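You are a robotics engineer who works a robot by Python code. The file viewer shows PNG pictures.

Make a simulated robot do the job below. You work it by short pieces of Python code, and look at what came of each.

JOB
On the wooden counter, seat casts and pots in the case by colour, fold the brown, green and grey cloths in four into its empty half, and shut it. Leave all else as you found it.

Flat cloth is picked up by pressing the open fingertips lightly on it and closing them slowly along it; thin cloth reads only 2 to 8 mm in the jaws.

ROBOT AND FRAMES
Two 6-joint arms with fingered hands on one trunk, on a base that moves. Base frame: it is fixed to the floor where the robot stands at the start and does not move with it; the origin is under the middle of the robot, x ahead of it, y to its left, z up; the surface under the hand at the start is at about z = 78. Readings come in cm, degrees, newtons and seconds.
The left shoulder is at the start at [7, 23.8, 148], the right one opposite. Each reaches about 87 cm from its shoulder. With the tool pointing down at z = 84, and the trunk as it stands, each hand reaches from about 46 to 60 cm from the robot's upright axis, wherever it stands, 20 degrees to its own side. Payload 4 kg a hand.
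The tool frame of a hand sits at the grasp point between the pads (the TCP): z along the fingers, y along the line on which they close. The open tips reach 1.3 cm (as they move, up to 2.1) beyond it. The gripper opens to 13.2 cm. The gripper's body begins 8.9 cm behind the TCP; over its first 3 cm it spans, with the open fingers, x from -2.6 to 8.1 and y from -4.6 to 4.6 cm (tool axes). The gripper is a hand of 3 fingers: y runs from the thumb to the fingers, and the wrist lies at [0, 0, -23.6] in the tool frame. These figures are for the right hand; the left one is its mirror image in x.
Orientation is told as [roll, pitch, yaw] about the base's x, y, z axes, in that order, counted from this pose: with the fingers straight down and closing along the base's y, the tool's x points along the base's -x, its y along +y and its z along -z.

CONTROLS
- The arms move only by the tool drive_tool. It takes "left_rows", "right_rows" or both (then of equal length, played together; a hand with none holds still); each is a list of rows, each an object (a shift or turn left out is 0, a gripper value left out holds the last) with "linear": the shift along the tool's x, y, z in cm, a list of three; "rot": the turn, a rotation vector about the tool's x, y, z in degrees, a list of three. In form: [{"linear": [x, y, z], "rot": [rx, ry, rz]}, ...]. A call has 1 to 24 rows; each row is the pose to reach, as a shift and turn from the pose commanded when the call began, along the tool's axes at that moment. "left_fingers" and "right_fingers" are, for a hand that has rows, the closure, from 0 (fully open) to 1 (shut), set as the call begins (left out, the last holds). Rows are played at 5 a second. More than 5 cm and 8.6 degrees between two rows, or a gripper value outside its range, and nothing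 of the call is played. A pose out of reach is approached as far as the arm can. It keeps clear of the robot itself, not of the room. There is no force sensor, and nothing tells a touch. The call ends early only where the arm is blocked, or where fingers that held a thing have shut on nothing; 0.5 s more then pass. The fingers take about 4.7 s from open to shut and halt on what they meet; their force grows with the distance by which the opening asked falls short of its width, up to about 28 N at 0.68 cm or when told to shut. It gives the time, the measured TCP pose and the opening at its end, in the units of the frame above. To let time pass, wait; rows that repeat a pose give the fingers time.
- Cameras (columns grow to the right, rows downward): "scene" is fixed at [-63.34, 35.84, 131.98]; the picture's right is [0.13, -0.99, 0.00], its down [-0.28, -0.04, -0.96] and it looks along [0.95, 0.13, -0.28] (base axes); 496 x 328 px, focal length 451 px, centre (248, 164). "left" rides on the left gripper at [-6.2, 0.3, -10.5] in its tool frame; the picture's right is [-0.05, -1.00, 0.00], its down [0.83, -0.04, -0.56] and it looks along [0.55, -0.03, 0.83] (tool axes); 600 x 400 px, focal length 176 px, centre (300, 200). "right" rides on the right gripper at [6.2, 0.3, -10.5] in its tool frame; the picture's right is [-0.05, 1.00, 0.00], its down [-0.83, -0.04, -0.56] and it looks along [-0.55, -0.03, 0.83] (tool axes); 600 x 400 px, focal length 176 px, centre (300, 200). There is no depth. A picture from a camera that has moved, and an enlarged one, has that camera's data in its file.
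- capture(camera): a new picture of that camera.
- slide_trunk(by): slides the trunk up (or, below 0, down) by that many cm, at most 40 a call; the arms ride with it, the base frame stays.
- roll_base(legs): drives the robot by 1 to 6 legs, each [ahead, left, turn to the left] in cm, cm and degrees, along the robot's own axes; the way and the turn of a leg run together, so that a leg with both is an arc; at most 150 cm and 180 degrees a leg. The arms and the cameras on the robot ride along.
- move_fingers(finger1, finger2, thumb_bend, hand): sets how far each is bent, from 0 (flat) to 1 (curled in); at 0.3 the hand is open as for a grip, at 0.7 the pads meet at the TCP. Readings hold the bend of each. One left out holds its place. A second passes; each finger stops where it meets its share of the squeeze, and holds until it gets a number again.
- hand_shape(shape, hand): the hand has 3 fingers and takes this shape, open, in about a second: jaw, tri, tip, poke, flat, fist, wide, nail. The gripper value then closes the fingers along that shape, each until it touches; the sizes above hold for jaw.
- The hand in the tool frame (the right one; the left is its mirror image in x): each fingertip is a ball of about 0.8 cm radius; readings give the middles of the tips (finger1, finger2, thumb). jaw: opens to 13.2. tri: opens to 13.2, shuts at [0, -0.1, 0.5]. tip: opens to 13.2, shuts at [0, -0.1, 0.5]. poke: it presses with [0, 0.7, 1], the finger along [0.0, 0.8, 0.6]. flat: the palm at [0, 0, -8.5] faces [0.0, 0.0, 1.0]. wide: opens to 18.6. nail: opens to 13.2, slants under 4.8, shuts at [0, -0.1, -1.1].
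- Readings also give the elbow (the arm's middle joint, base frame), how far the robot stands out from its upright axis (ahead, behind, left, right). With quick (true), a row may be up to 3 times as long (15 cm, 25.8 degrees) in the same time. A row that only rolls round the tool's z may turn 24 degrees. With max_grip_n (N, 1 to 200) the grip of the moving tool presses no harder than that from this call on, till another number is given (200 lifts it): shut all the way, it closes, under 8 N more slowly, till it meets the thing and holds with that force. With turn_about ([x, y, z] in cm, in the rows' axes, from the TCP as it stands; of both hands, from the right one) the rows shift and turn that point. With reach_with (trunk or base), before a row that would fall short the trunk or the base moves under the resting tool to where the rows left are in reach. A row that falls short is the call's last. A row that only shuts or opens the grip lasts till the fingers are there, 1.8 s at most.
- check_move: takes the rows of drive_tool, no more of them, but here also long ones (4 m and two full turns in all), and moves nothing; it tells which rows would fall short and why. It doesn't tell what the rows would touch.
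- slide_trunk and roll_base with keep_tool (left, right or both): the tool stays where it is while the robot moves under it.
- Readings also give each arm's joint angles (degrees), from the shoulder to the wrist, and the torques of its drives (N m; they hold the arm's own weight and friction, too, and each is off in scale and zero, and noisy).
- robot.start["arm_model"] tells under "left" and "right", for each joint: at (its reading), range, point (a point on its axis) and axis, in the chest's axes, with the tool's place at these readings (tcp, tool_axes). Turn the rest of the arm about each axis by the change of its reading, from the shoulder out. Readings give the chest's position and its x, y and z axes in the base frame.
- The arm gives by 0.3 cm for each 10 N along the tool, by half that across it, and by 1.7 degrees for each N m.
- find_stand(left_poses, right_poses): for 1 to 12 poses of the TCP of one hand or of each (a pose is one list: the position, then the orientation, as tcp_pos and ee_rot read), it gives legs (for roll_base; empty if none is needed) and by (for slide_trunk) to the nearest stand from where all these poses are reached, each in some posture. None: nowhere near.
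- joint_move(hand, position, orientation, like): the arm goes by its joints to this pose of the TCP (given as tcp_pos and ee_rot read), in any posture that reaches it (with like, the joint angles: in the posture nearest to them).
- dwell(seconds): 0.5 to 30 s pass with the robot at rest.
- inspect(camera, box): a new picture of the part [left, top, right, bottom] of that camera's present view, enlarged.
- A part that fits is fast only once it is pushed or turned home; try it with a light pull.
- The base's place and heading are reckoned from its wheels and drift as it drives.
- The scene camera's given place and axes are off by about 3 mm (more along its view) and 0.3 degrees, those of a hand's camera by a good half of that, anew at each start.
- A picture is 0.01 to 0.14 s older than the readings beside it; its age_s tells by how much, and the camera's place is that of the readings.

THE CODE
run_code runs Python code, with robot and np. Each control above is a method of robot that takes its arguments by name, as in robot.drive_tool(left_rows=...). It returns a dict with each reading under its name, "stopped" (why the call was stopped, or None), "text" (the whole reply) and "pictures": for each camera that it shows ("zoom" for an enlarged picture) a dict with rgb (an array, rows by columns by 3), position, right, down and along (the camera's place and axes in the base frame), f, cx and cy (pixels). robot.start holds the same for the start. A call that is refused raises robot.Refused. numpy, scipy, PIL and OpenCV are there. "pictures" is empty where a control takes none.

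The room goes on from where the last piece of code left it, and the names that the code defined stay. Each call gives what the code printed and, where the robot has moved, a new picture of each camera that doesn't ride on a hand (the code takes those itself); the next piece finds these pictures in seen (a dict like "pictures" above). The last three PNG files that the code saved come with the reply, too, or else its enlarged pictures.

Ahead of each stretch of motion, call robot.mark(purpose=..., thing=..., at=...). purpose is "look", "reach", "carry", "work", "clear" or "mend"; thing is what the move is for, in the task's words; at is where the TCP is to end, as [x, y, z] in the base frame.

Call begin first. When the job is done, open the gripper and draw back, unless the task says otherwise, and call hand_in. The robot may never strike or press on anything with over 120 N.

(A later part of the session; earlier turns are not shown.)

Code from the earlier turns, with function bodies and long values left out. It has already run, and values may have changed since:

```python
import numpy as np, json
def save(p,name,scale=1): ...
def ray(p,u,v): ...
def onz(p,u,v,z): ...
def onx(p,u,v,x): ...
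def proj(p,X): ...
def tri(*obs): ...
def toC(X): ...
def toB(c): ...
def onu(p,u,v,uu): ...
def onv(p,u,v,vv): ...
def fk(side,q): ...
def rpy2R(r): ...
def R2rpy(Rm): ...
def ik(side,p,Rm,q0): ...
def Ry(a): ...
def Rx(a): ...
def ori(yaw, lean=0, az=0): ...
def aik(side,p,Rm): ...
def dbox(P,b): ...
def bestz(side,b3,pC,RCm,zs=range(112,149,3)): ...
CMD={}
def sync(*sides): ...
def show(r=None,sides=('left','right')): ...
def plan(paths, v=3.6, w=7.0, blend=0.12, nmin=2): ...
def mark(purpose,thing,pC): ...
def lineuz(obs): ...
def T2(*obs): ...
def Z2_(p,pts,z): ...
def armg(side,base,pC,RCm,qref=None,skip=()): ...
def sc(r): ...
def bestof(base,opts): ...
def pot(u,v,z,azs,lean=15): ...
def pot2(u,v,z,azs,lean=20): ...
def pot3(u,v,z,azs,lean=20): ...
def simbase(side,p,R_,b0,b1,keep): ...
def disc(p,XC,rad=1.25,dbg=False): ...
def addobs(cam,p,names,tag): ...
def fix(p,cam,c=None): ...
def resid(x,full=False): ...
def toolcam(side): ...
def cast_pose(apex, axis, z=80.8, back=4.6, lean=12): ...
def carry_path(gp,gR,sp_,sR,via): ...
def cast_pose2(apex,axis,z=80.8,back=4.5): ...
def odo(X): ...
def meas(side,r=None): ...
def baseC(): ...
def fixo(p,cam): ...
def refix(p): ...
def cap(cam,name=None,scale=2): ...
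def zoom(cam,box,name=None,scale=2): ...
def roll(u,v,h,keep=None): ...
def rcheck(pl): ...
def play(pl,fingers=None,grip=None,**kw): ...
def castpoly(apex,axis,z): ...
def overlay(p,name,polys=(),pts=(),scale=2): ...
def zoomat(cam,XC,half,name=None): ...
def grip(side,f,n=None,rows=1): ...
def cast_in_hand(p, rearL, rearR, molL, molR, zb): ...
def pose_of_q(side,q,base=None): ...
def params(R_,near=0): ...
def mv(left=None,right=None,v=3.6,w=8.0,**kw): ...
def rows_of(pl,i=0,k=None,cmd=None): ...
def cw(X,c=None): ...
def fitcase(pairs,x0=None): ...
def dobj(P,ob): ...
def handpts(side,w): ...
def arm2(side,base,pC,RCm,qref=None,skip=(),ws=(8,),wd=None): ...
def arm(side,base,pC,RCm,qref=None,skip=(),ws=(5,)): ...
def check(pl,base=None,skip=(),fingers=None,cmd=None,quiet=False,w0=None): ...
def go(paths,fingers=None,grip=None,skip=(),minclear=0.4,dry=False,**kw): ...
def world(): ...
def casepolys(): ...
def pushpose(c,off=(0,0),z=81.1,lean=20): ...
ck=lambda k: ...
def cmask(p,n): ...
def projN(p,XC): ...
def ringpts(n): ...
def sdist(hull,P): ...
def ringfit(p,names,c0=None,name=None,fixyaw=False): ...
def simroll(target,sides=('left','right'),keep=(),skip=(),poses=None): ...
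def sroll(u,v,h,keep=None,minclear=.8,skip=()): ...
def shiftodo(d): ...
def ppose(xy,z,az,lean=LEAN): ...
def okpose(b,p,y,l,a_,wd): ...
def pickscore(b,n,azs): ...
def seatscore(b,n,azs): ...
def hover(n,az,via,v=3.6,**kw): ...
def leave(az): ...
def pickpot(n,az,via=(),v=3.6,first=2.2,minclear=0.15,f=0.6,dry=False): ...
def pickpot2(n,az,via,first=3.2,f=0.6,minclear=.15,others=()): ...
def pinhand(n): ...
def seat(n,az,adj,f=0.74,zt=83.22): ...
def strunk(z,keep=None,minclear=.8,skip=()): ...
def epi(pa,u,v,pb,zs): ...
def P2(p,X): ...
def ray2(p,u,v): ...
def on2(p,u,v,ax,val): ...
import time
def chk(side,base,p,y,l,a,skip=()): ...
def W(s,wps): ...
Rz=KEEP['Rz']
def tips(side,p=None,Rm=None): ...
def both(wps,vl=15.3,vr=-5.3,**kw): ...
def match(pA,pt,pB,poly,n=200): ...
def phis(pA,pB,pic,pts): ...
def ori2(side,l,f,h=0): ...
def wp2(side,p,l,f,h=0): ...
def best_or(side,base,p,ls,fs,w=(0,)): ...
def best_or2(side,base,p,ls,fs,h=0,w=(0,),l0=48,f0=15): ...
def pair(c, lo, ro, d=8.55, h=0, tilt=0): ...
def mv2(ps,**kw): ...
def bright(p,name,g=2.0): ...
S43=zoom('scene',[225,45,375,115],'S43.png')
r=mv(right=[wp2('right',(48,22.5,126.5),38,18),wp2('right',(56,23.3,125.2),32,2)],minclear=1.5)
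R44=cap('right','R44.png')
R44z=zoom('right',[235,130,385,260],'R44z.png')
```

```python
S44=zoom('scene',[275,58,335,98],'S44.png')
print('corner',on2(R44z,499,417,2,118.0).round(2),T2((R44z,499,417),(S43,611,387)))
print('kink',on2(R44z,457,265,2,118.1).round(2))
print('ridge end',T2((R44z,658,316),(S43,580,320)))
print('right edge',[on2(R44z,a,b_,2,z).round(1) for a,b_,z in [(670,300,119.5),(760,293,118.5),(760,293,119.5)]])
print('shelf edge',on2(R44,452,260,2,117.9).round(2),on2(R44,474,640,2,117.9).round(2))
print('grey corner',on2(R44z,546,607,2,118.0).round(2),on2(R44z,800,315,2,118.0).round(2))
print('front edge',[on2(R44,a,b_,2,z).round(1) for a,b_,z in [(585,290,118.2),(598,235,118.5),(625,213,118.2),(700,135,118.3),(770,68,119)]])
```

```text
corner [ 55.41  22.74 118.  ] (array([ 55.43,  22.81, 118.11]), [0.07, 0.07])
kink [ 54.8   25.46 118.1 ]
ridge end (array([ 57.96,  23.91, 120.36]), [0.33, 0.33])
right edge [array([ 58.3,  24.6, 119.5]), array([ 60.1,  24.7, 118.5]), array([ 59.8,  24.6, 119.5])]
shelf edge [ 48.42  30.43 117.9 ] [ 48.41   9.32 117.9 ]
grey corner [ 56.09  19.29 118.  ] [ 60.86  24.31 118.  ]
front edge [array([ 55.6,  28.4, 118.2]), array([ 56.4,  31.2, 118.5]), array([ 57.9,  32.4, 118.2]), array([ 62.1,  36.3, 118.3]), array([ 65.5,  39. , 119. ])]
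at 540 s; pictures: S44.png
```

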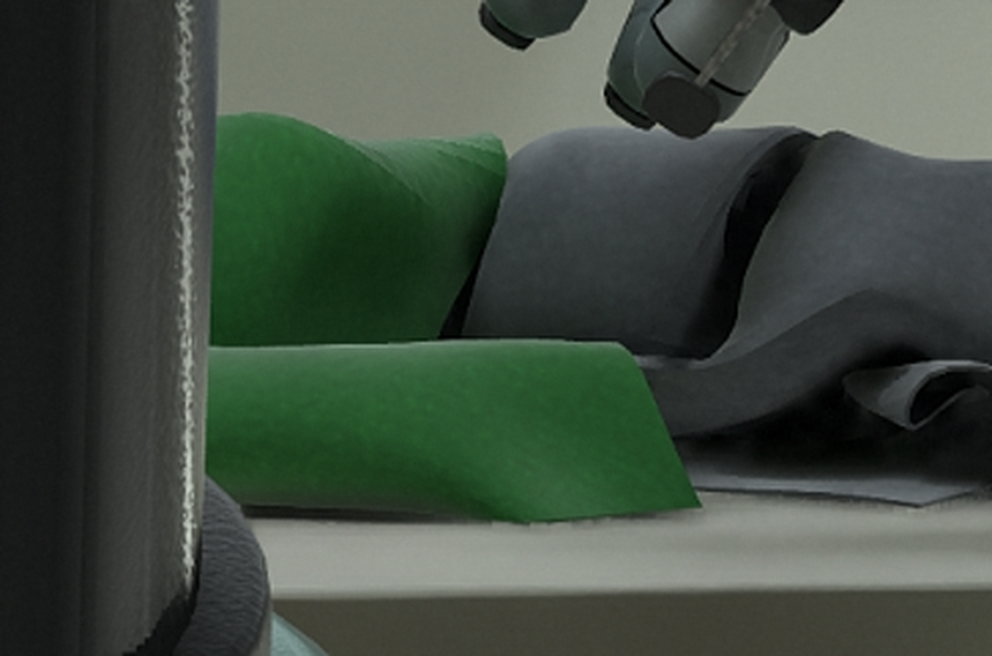

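```python
pt=(57.3,25.7,120.15)
mark('reach','green cloth',pt)
r=mv(right=[wp2('right',(57.2,25.2,123),31,0),wp2('right',pt,30,0)],minclear=0.1,v=2.2,fingers={'right':1-3.5/13.2})
R45=zoom('right',[235,130,385,260],'R45.png');S45=zoom('scene',[275,58,335,98],'S45.png')
print(tips('right'))
```

```text
right 4 rows; [('shelf', 0.32, 'f0', 4)] margin (5.8, 1, array([  56.,   -2.,    0.,   66.,   31., -109.,   27.])) dq 6 end [  57.   -5.    0.   55.   27. -102.   24.]
t 541.9 stopped None base [-10.9  19.6  12.  146. ]
  right [ 57.18  25.66 120.27] z [ 0.    0.5  -0.87] y [ 1. -0.  0.] w 3.4 q [56.5, -4.4, 0.0, 57.3, 27.2, -103.3, 24.4] err [-0.12 -0.04  0.12]
[[ 59.67  26.9  120.41]
 [ 59.72  24.84 119.21]
 [ 54.55  25.84 119.86]]
at 542 s; pictures: scene, R45.png, S45.png
```

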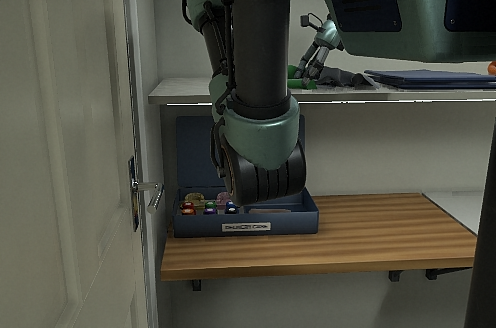

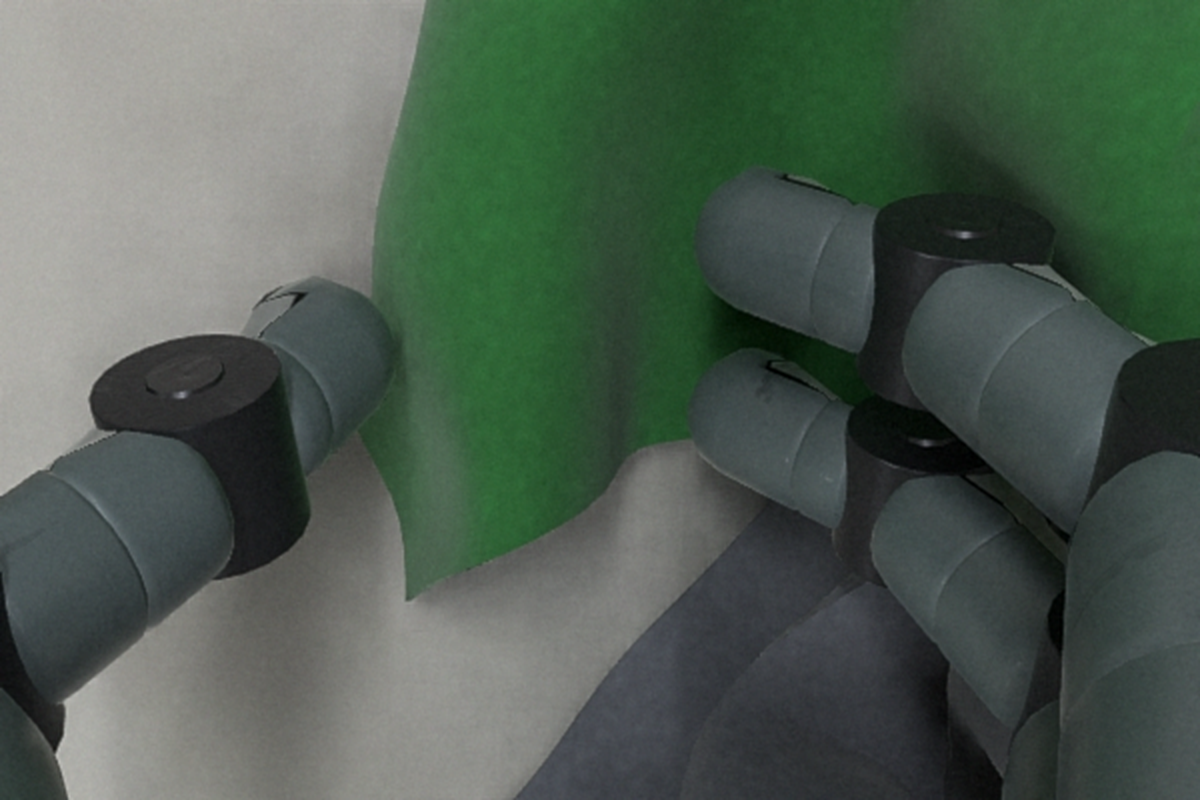

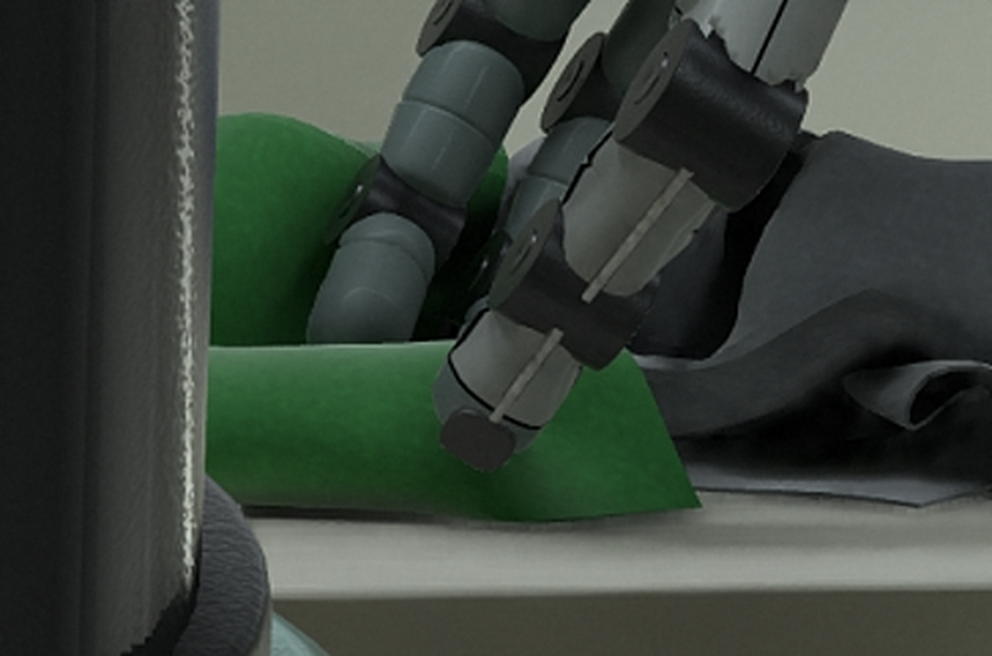

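```python
r=mv(right=[wp2('right',(57.1,25.65,119.85),29,0)],minclear=-0.1,v=0.3,fingers={'right':1.0},grip=25)
r=grip('right',1,25)
R46=zoom('right',[235,130,385,260],'R46.png');S46=zoom('scene',[275,58,335,98],'S46.png')
```

```text
right 3 rows; [('shelf', 0.03, 'f0', 3)] margin (12.3, 3, array([  57.,   -5.,    0.,   56.,   26., -103.,   24.])) dq 5 end [  57.   -5.    0.   56.   26. -103.   24.]
t 543.0 stopped None base [-10.9  19.6  12.  146. ]
  right [ 57.01  25.56 120.06] z [ 0.    0.49 -0.87] y [ 1. -0.  0.] w 1.05 q [56.3, -4.7, 0.0, 57.6, 26.3, -103.7, 24.4] err [-0.09 -0.09  0.21]
t 544.0 right w 0.0 tips [[1.16, 0.7, 0.49], [-1.21, 0.49, 0.58], [0.03, -0.57, 0.49]] pos [ 57.05  25.53 120.08]
at 544 s; pictures: scene, R46.png, S46.png
```

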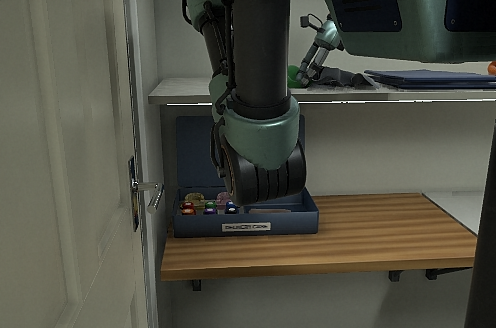

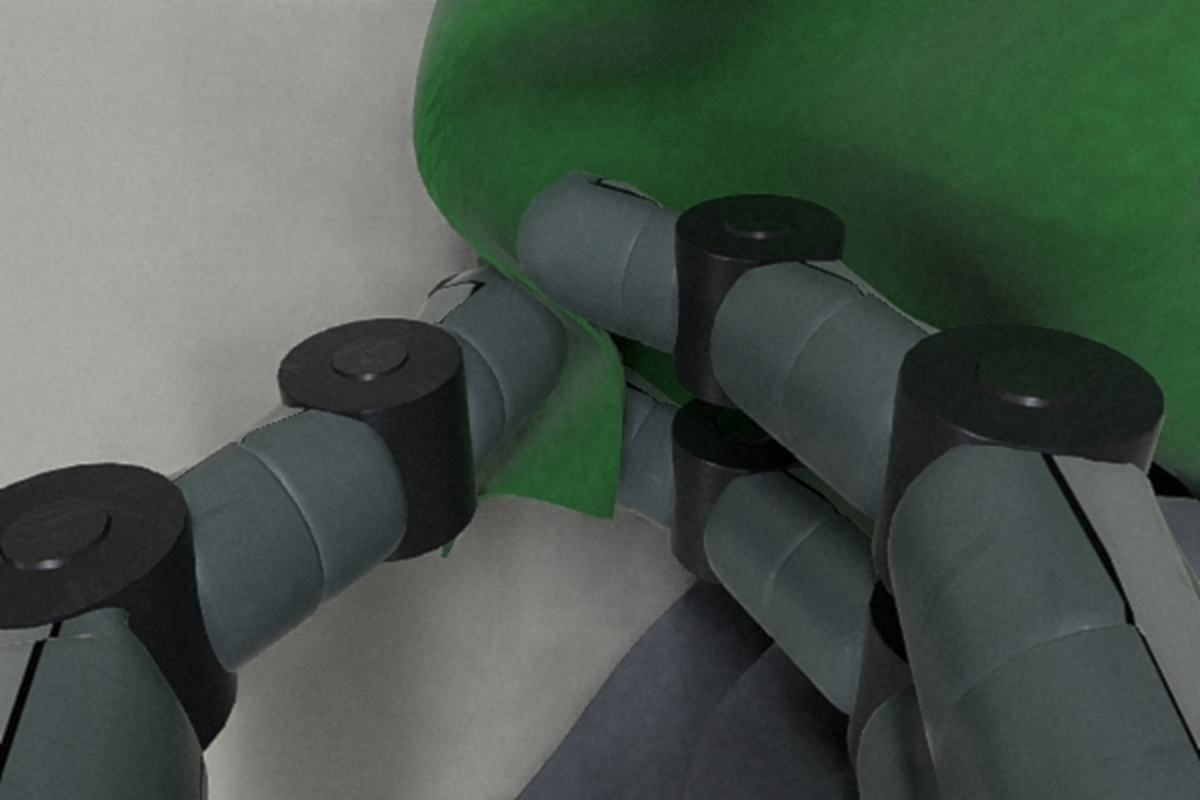

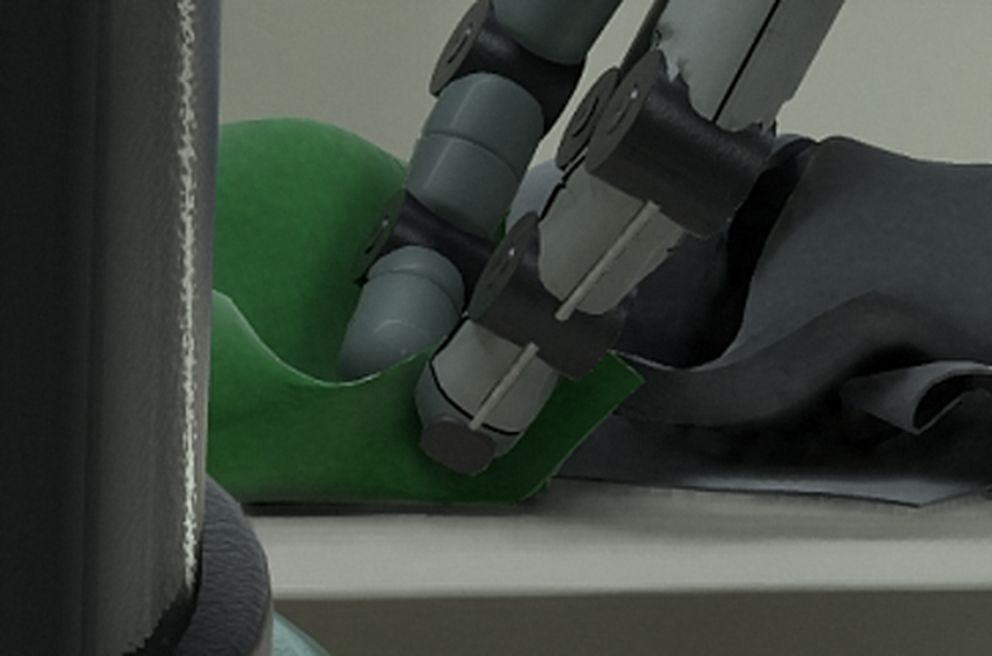

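```python
mark('carry','green cloth',(37,21,127))
r=mv(right=[wp2('right',(56.5,26.5,126),34,4),wp2('right',(52,26,134),48,18),wp2('right',(44,24,136),52,26,4)],minclear=-0.1,v=3.2)
R47=cap('right','R47.png');L47=cap('left','L47.png')
```

```text
right 9 rows; [('shelf', 0.91, 'f0', 1)] margin (7.1, 8, array([  39.,    1.,    0.,  112.,   52., -108.,   33.])) dq 10 end [  37.    2.    0.  115.   54. -108.   33.]
t 546.3 stopped None base [-10.9  19.5  12.  146. ]
  right [ 43.79  23.9  136.09] z [ 0.22  0.8  -0.56] y [0.9  0.06 0.44] w 0.0 q [37.4, 2.3, 0.0, 116.3, 53.9, -108.5, 34.0] err [-0.21 -0.1   0.09]
at 548 s; pictures: scene, R47.png, L47.png
```

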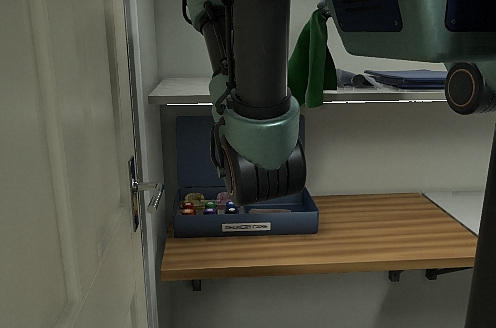

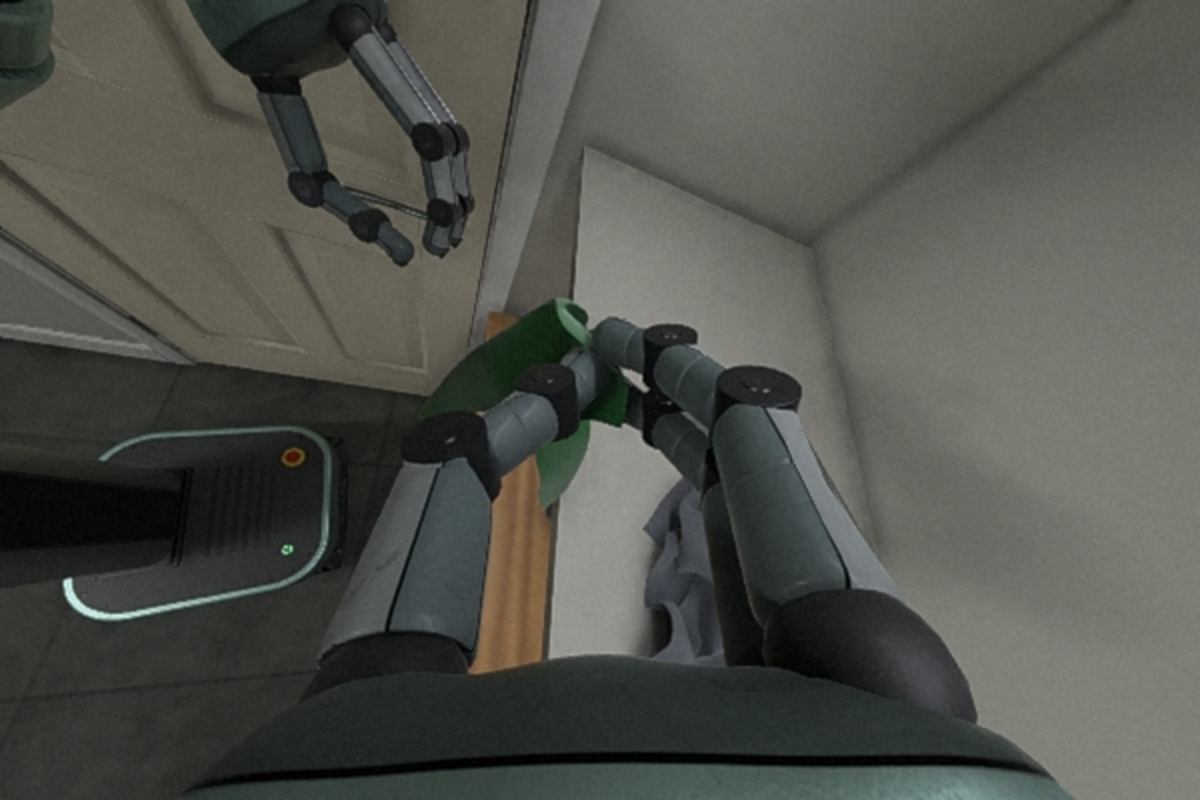

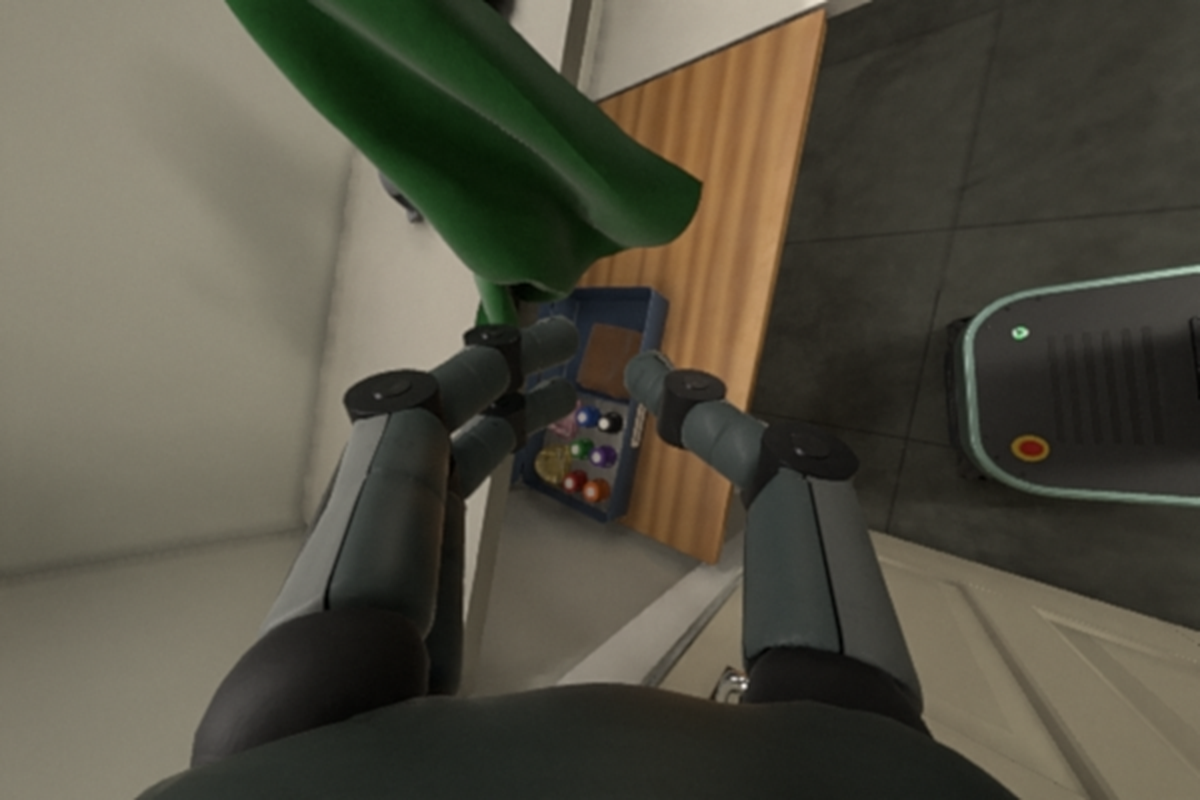

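```python
mark('carry','green cloth',(36,-2,110))
r=mv(right=[wp2('right',(38,22.5,133),54,28,8),wp2('right',(36.4,22.0,124),46,22,12)],v=3.2)
if r: r=sroll(-11,5,0,minclear=1.5)
if r: r=strunk(132,minclear=1.5)
if r: r=mv(left=[wp2('left',(33,17,101),55,22),wp2('left',(33,18,93),72,15)],fingers={'left':1-3.2/13.2})
time.sleep(2)
L48=cap('left','L48.png');R48=cap('right','R48.png');S48=cap('scene','S48.png')
```

```text
right 7 rows; [] margin (5.6, 7, array([  17.,    2.,    0.,  125.,   52., -109.,   23.])) dq 6 end [  17.    2.    0.  125.   52. -109.   23.]
t 550.3 stopped None base [-11.   19.5  12.  146. ]
  right [ 36.18  21.94 124.06] z [ 0.11  0.76 -0.64] y [0.91 0.19 0.38] w 0.0 q [16.4, 2.4, 0.0, 126.3, 52.3, -109.5, 23.8] err [-0.22 -0.06  0.06]
base move left [('shelf', 9.92, 'f0', np.float64(1.0)), ('lwall', 9.92, 'wrist', np.float64(0.0)), ('led', 11.66, 'f0', np.float64(1.0))] margin 5.5 end [ 37.68  12.53 124.26]
base move right [('shelf', 10.93, 'f0', np.float64(0.08)), ('led', 12.49, 'f0', np.float64(0.17)), ('navy', 15.35, 'f2', np.float64(0.5))] margin 5.6 end [ 35.86  -2.45 124.  ]
t 552.6 stopped None base [-11.1   4.8  -0.  146. ]
  left [ 37.52  12.25 124.38] z [ 0.47 -0.62 -0.63] y [ 0.79 -0.03  0.62] w 1.62 q [12.3, -6.9, 0.0, 132.0, 33.5, -106.4, 5.1] err [0. 0. 0.]
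  right [ 35.57  -2.72 124.12] z [ 0.26  0.72 -0.64] y [ 0.93 -0.    0.38] w 0.0 q [16.6, 2.4, 0.0, 126.2, 52.4, -109.5, 23.9] err [0. 0. 0.]
base move left [('shelf', 7.87, 'f1', np.float64(0.67)), ('led', 8.57, 'f1', np.float64(0.83)), ('navy', 17.0, 'f0', np.float64(0.17))] margin 5.1 end [ 37.52  12.25 110.38]
base move right [('shelf', 8.88, 'f2', np.float64(0.75)), ('led', 9.58, 'f2', np.float64(0.92)), ('navy', 15.58, 'f2', np.float64(0.42))] margin 5.5 end [ 35.57  -2.72 110.12]
t 555.2 stopped None base [-11.1   4.9  -0.  132. ]
  left [ 37.57  12.42 110.36] z [ 0.47 -0.62 -0.63] y [ 0.79 -0.03  0.62] w 1.62 q [12.4, -7.0, 0.0, 131.9, 33.5, -106.4, 5.0] err [0. 0. 0.]
  right [ 35.56  -2.54 110.18] z [ 0.26  0.72 -0.64] y [ 0.93 -0.    0.38] w 0.0 q [16.6, 2.4, 0.0, 126.3, 52.4, -109.6, 24.0] err [0. 0. 0.]
left 7 rows; [] margin (11.2, 1, array([  11.,   -3.,    0.,  131.,   39., -104.,    8.])) dq 14 end [  1.  20.   0.  90.  92. -86. -13.]
t 557.7 stopped None base [-11.1   5.   -0.  132. ]
  left [32.94 18.1  92.96] z [ 0.08 -0.95 -0.3 ] y [0.97 0.   0.26] w 3.17 q [1.0, 20.0, 0.0, 90.6, 92.7, -85.5, -12.7] err [-0.06  0.1  -0.04]
at 558 s; pictures: scene, L48.png, R48.png, S48.png
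```

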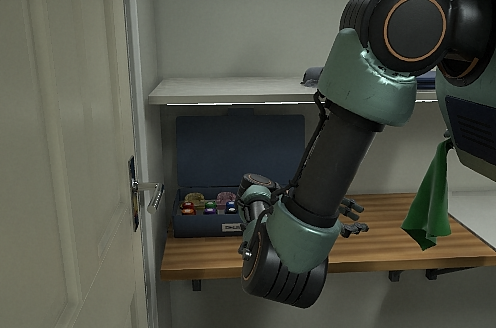

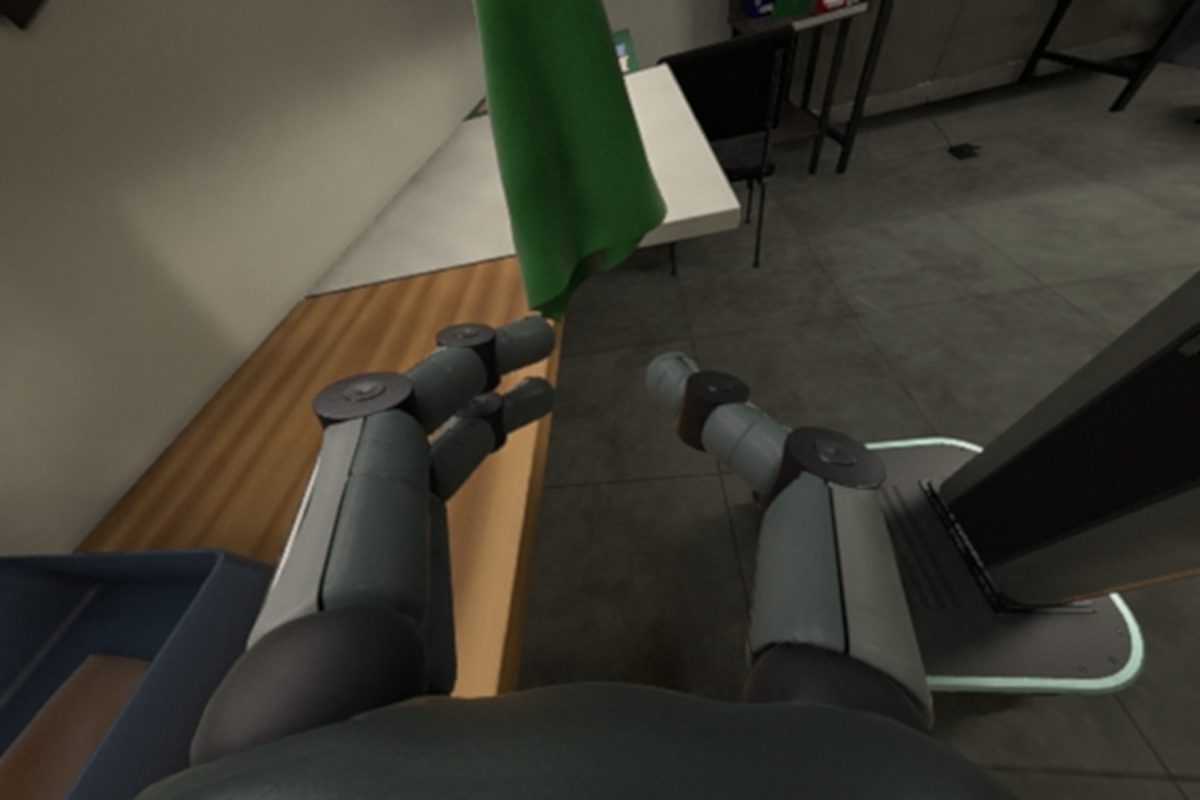

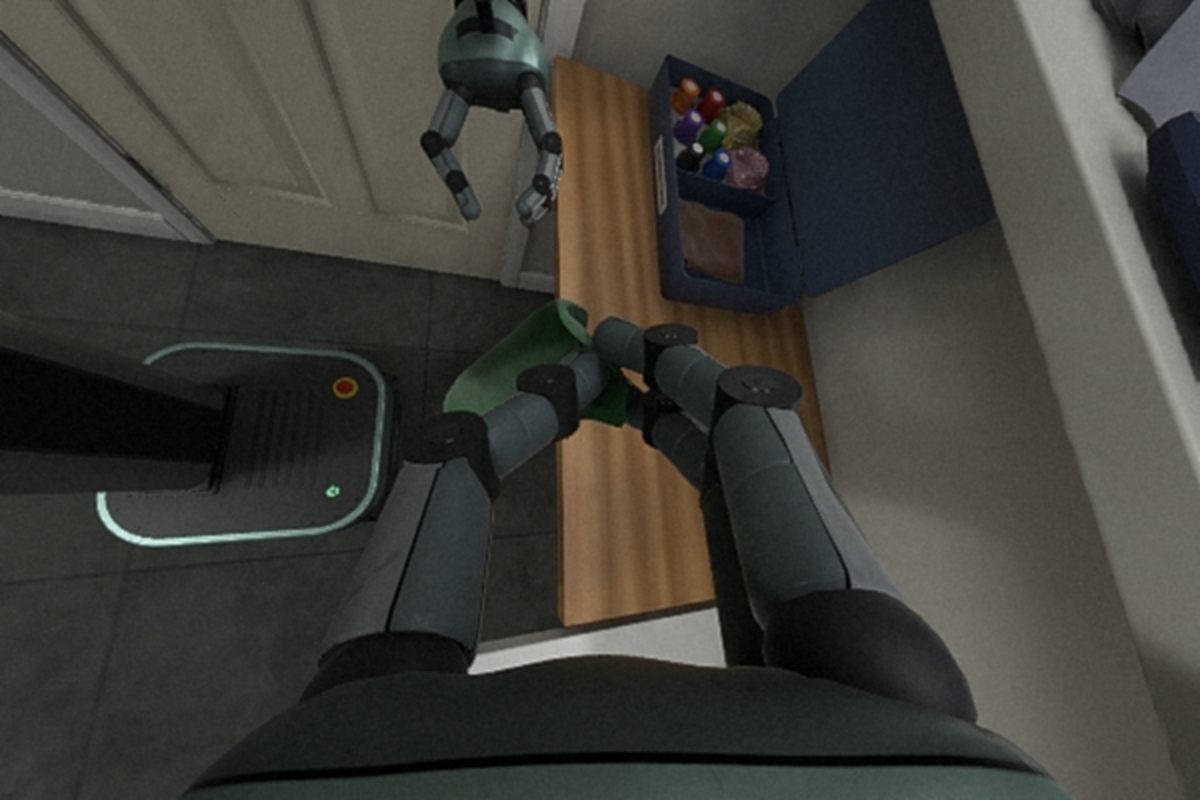

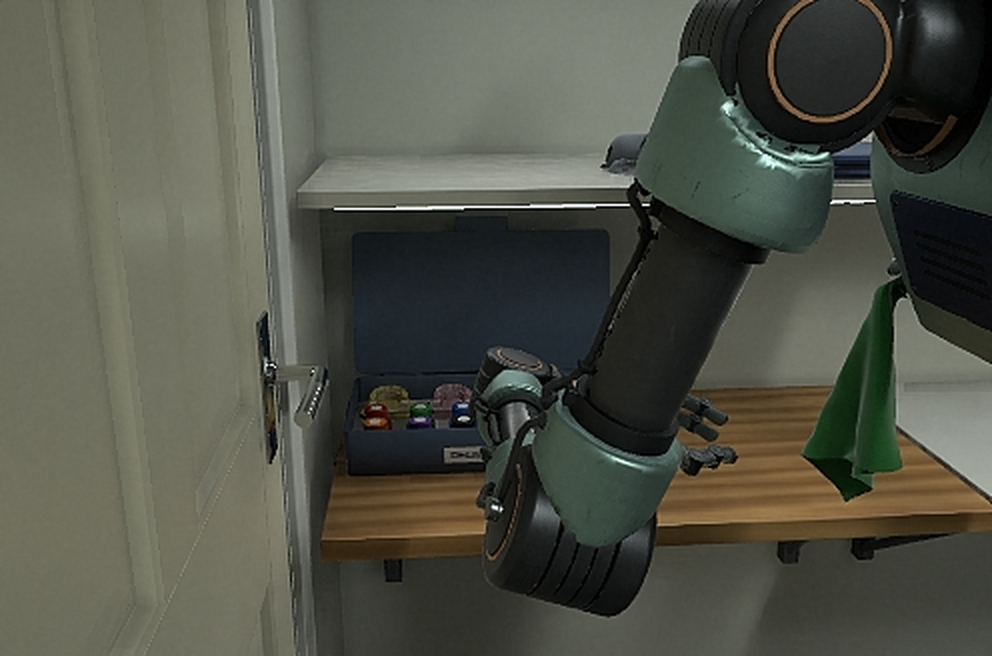

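```python
S49=zoom('scene',[370,130,490,260]);bright(S49,'S49.png',1.8)
L49=zoom('left',[220,0,380,170]);bright(L49,'L49.png',1.6)
R49=zoom('right',[200,130,340,230]);bright(R49,'R49.png',1.6)
```

```text
at 558 s; pictures: S49.png, L49.png, R49.png
```

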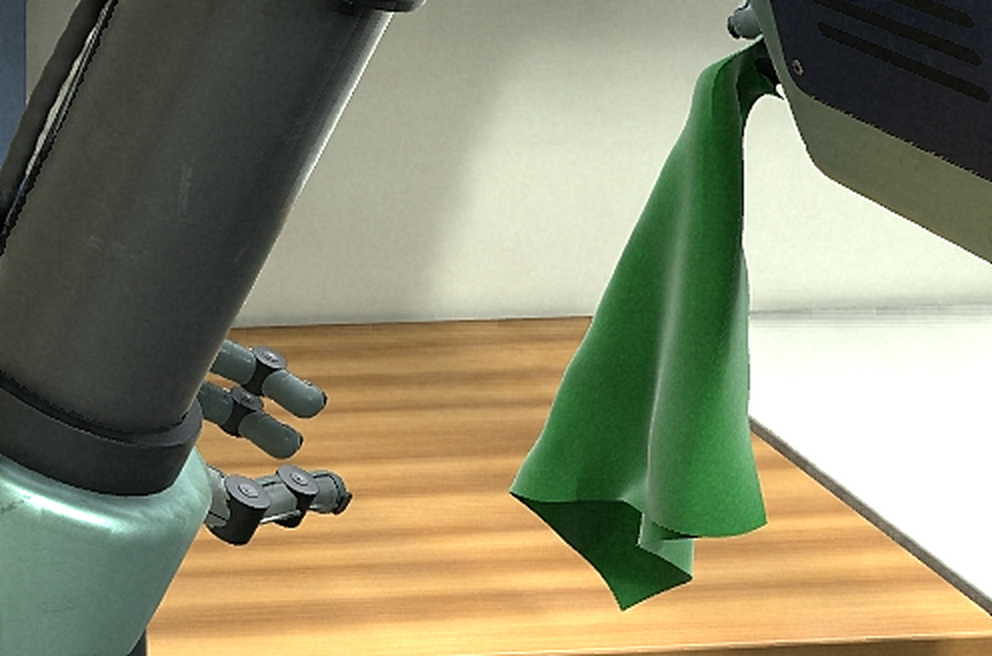

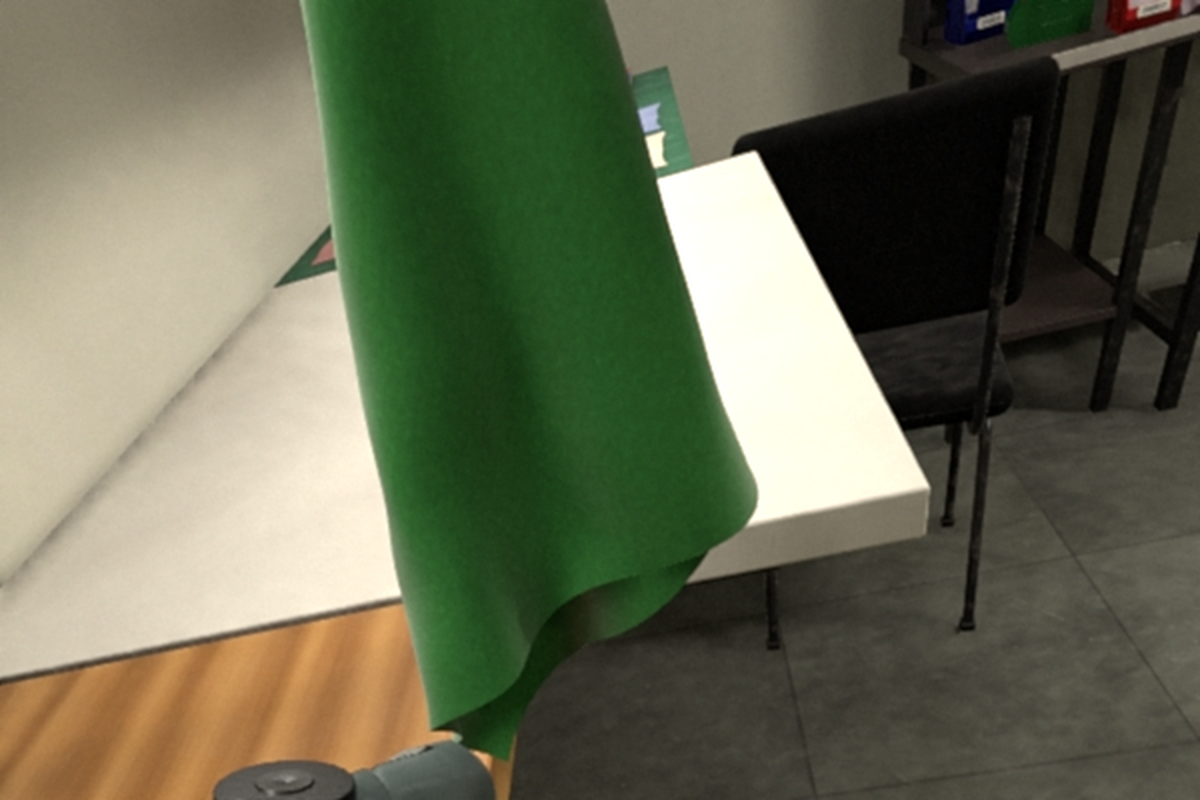

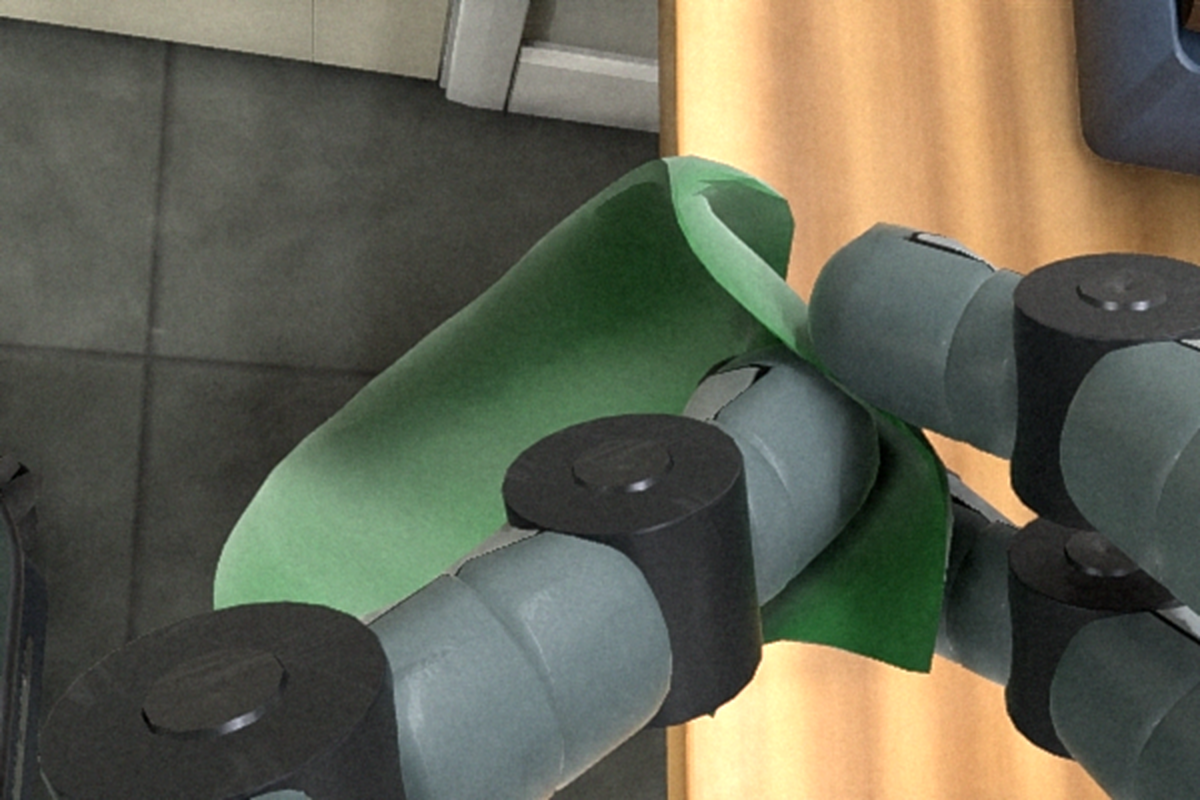

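```python
print('lowest',T2((S49,623,610),(L49,505,758)))
print('left fold',T2((S49,511,493),(L49,432,728)),T2((S49,511,493),(L49,755,510)))
print('flap corner',[on2(S49,766,524,0,u).round(1) for u in (28,30,32,34)])
print(match(S49,(766,524),L49,[(755,500),(740,530),(710,548),(690,580),(640,625),(590,645)]))
print(match(S49,(692,580),L49,[(755,500),(740,530),(710,548),(690,580),(640,625),(590,645),(545,680),(505,758)]))
b=baseC();p0=CMD['right'][0];y0,l0,a0=params(CMD['right'][1],-90);print(y0,l0,a0)
for y in (-150,-180,-200,-220,-235): print(y,chk('right',b,p0,y,l0,a0))
```

```text
lowest (array([39.83, -0.73, 81.11]), [0.02, 0.02])
left fold (array([39.62,  5.48, 87.47]), [0.03, 0.03]) (array([29.66,  9.78, 93.06]), [0.86, 0.86])
flap corner [array([28. , -0.2, 91.2]), array([30. , -1.4, 90.2]), array([32. , -2.6, 89.2]), array([34. , -3.8, 88.2])]
(array([29.3 , -0.78, 89.95]), 0.59, (np.float64(755.0), np.float64(500.0)))
(array([35.95, -1.77, 84.56]), 0.0, (np.float64(579.0), np.float64(653.0)))
-80.5752258511323 49.86100460818389 69.90322441757064
-150 (array([  17.,    2.,    0.,  126.,   52., -110.,   93.]), 5.4, 9.12, ('shelf', 'cam'))
-180 (array([  17.,    2.,    0.,  126.,   52., -110.,  123.]), 5.4, 7.53, ('shelf', 'cam'))
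-200 (array([  17.,    2.,    0.,  126.,   52., -110.,  143.]), 5.4, 7.62, ('shelf', 'cam'))
-220 (array([  17.,    2.,    0.,  126.,   52., -110.,  163.]), 5.4, 8.52, ('shelf', 'cam'))
-235 (array([  17.,    2.,    0.,  126., -128.,  110.,   -2.]), 5.4, 9.42, ('shelf', 'th2'))
at 558 s; pictures: none, as the robot has not moved
```

```python
mark('reach','green cloth',(35,-2,110))
r=mv(right=[((35.3,-2.3,110.1),-140,50,70),((35,-2,110),-200,50,70)],w=8.4)
time.sleep(3)
S50=zoom('scene',[370,130,490,260]);bright(S50,'S50.png',1.8)
L50=zoom('left',[190,0,400,180]);bright(L50,'L50.png',1.6)
R50=cap('right','R50.png')
```

```text
right 16 rows; [] margin (4.7, 15, array([  16.,    0.,    0.,  127.,   51., -110.,  139.])) dq 8 end [  16.    0.    0.  127.   51. -110.  142.]
t 561.9 stopped None base [-11.1   5.   -0.  132. ]
  right [ 35.06  -1.92 109.93] z [ 0.26  0.72 -0.65] y [-0.22 -0.61 -0.76] w 0.0 q [15.6, 0.3, 0.0, 127.2, 50.3, -110.5, 142.5] err [ 0.06  0.08 -0.07]
at 563 s; pictures: scene, S50.png, L50.png, R50.png
```

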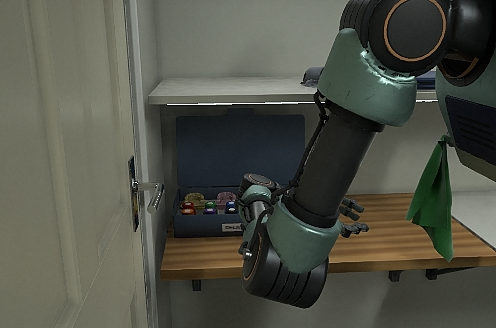

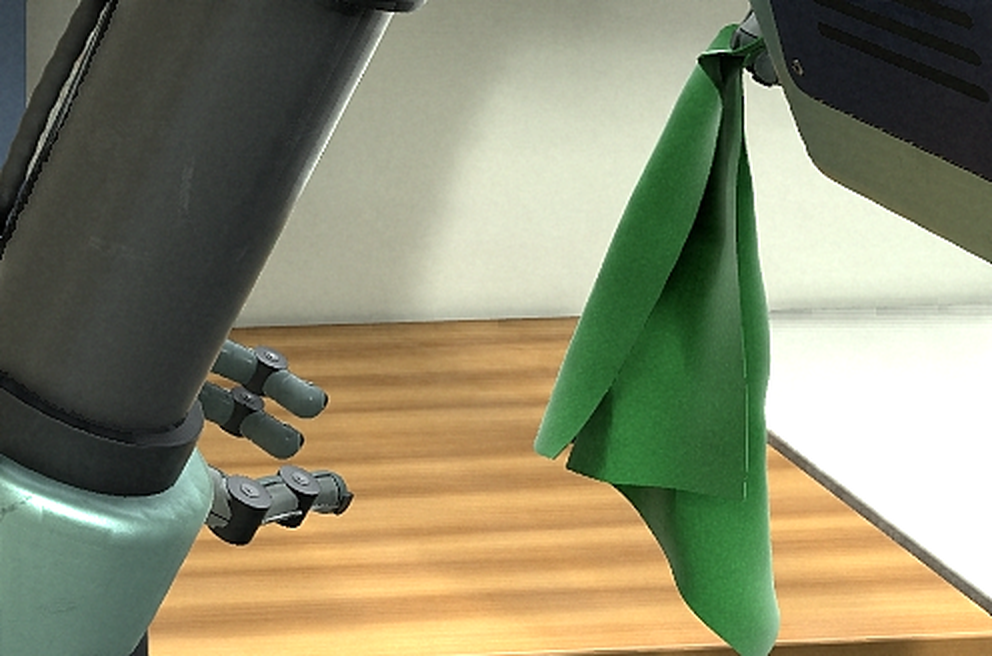

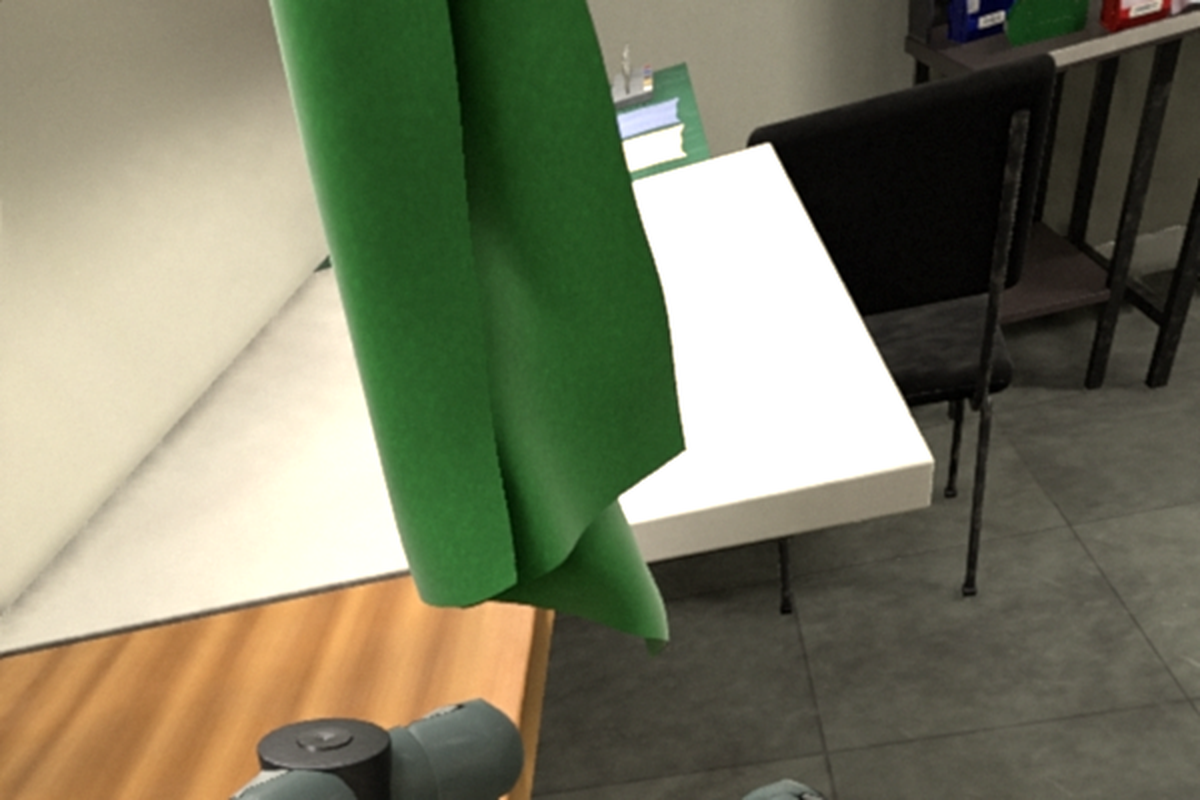

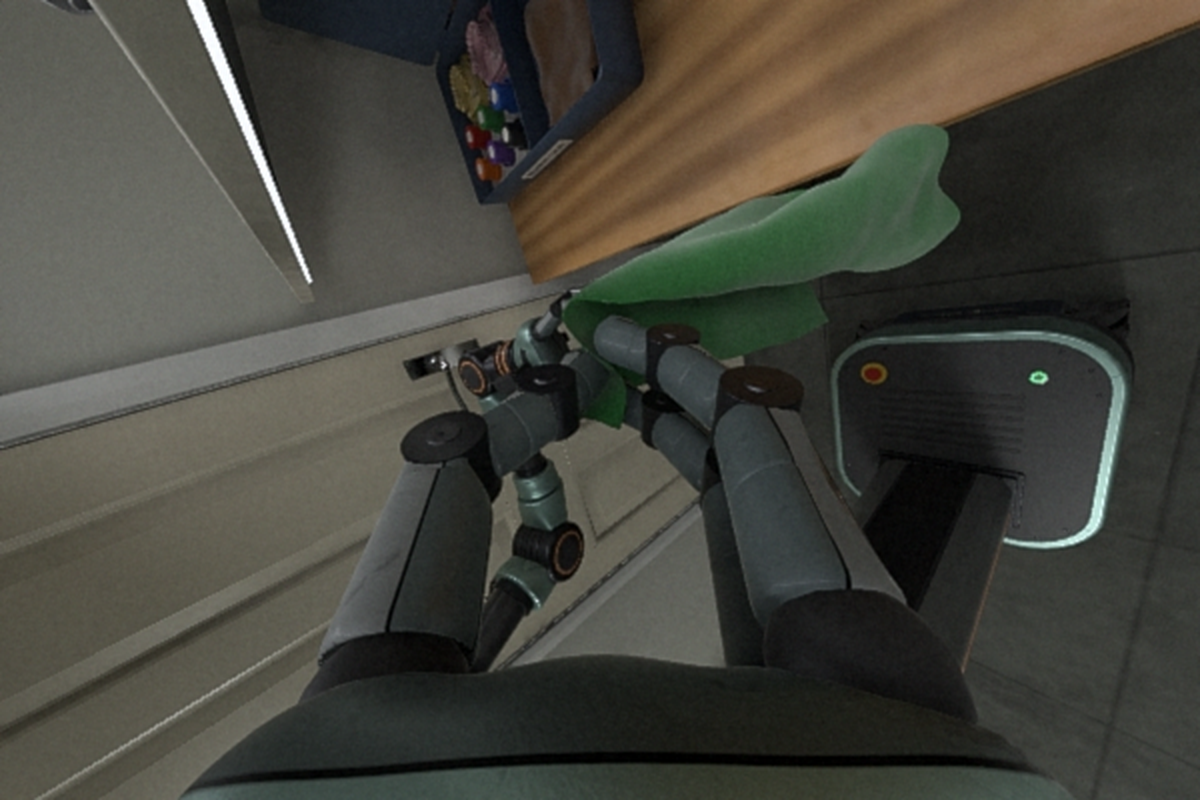

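```python
S51=zoom('scene',[395,195,455,240]);bright(S51,'S51.png',1.8)
L51=zoom('left',[245,85,325,145]);bright(L51,'L51.png',1.8)
print('X',T2((S50,556,459),(L50,517,582)),'Y',T2((S50,745,499),(L50,686,449)))
edgeL=[(517,582),(508,510),(495,440),(480,310),(465,160),(448,0)]
for q in [(580,425),(612,385),(650,310),(690,210)]: print(q,match(S50,q,L50,edgeL))
botL=[(517,582),(490,600),(455,608),(425,600),(410,565)]
for q in [(545,456),(533,445)]: print(q,match(S50,q,L50,botL))
print('low',T2((S50,765,654),(L50,655,655)))
b=baseC()
for p,y,l,a in [((35,-2,110),-225,50,70),((35,-3,110),-240,50,50),((35,-4,110),-250,52,40),((36,-2,110),-240,58,50)]: print(p,y,l,a,chk('right',b,p,y,l,a))
```

```text
X (array([36.97,  4.77, 90.29]), [0.05, 0.05]) Y (array([31.76, -1.31, 90.45]), [0.07, 0.07])
(580, 425) (array([36.76,  3.92, 92.05]), 0.0, (np.float64(507.0), np.float64(506.0)))
(612, 385) (array([36.69,  2.67, 93.94]), 0.01, (np.float64(492.0), np.float64(416.0)))
(650, 310) (array([36.02,  1.67, 97.69]), 0.01, (np.float64(472.0), np.float64(229.0)))
(690, 210) (array([ 35.58,   0.51, 101.8 ]), 0.57, (np.float64(448.0), np.float64(0.0)))
(545, 456) (array([39.14,  4.24, 89.51]), 0.0, (np.float64(459.0), np.float64(607.0)))
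(533, 445) (array([39.43,  4.73, 89.96]), 0.0, (np.float64(442.0), np.float64(605.0)))
low (array([34.57, -4.68, 80.99]), [0.47, 0.47])
(35, -2, 110) -225 50 70 (array([  16.,    0.,    0.,  127., -129.,  110.,  -13.]), 4.7, 9.45, ('shelf', 'cam'))
(35, -3, 110) -240 50 50 (array([   8.,  -11.,    0.,  138., -152.,  109.,  -14.]), -4.4, 10.76, ('shelf', 'th0'))
(35, -4, 110) -250 52 40 (array([   2.,  -19.,    0.,  142.,   16., -105.,  164.]), -20.8, 10.64, ('shelf', 'th0'))
(36, -2, 110) -240 58 50 (array([   3.,   -8.,    0.,  137., -145.,   97.,  -14.]), 1.5, 9.9, ('shelf', 'th0'))
at 563 s; pictures: S51.png, L51.png
```

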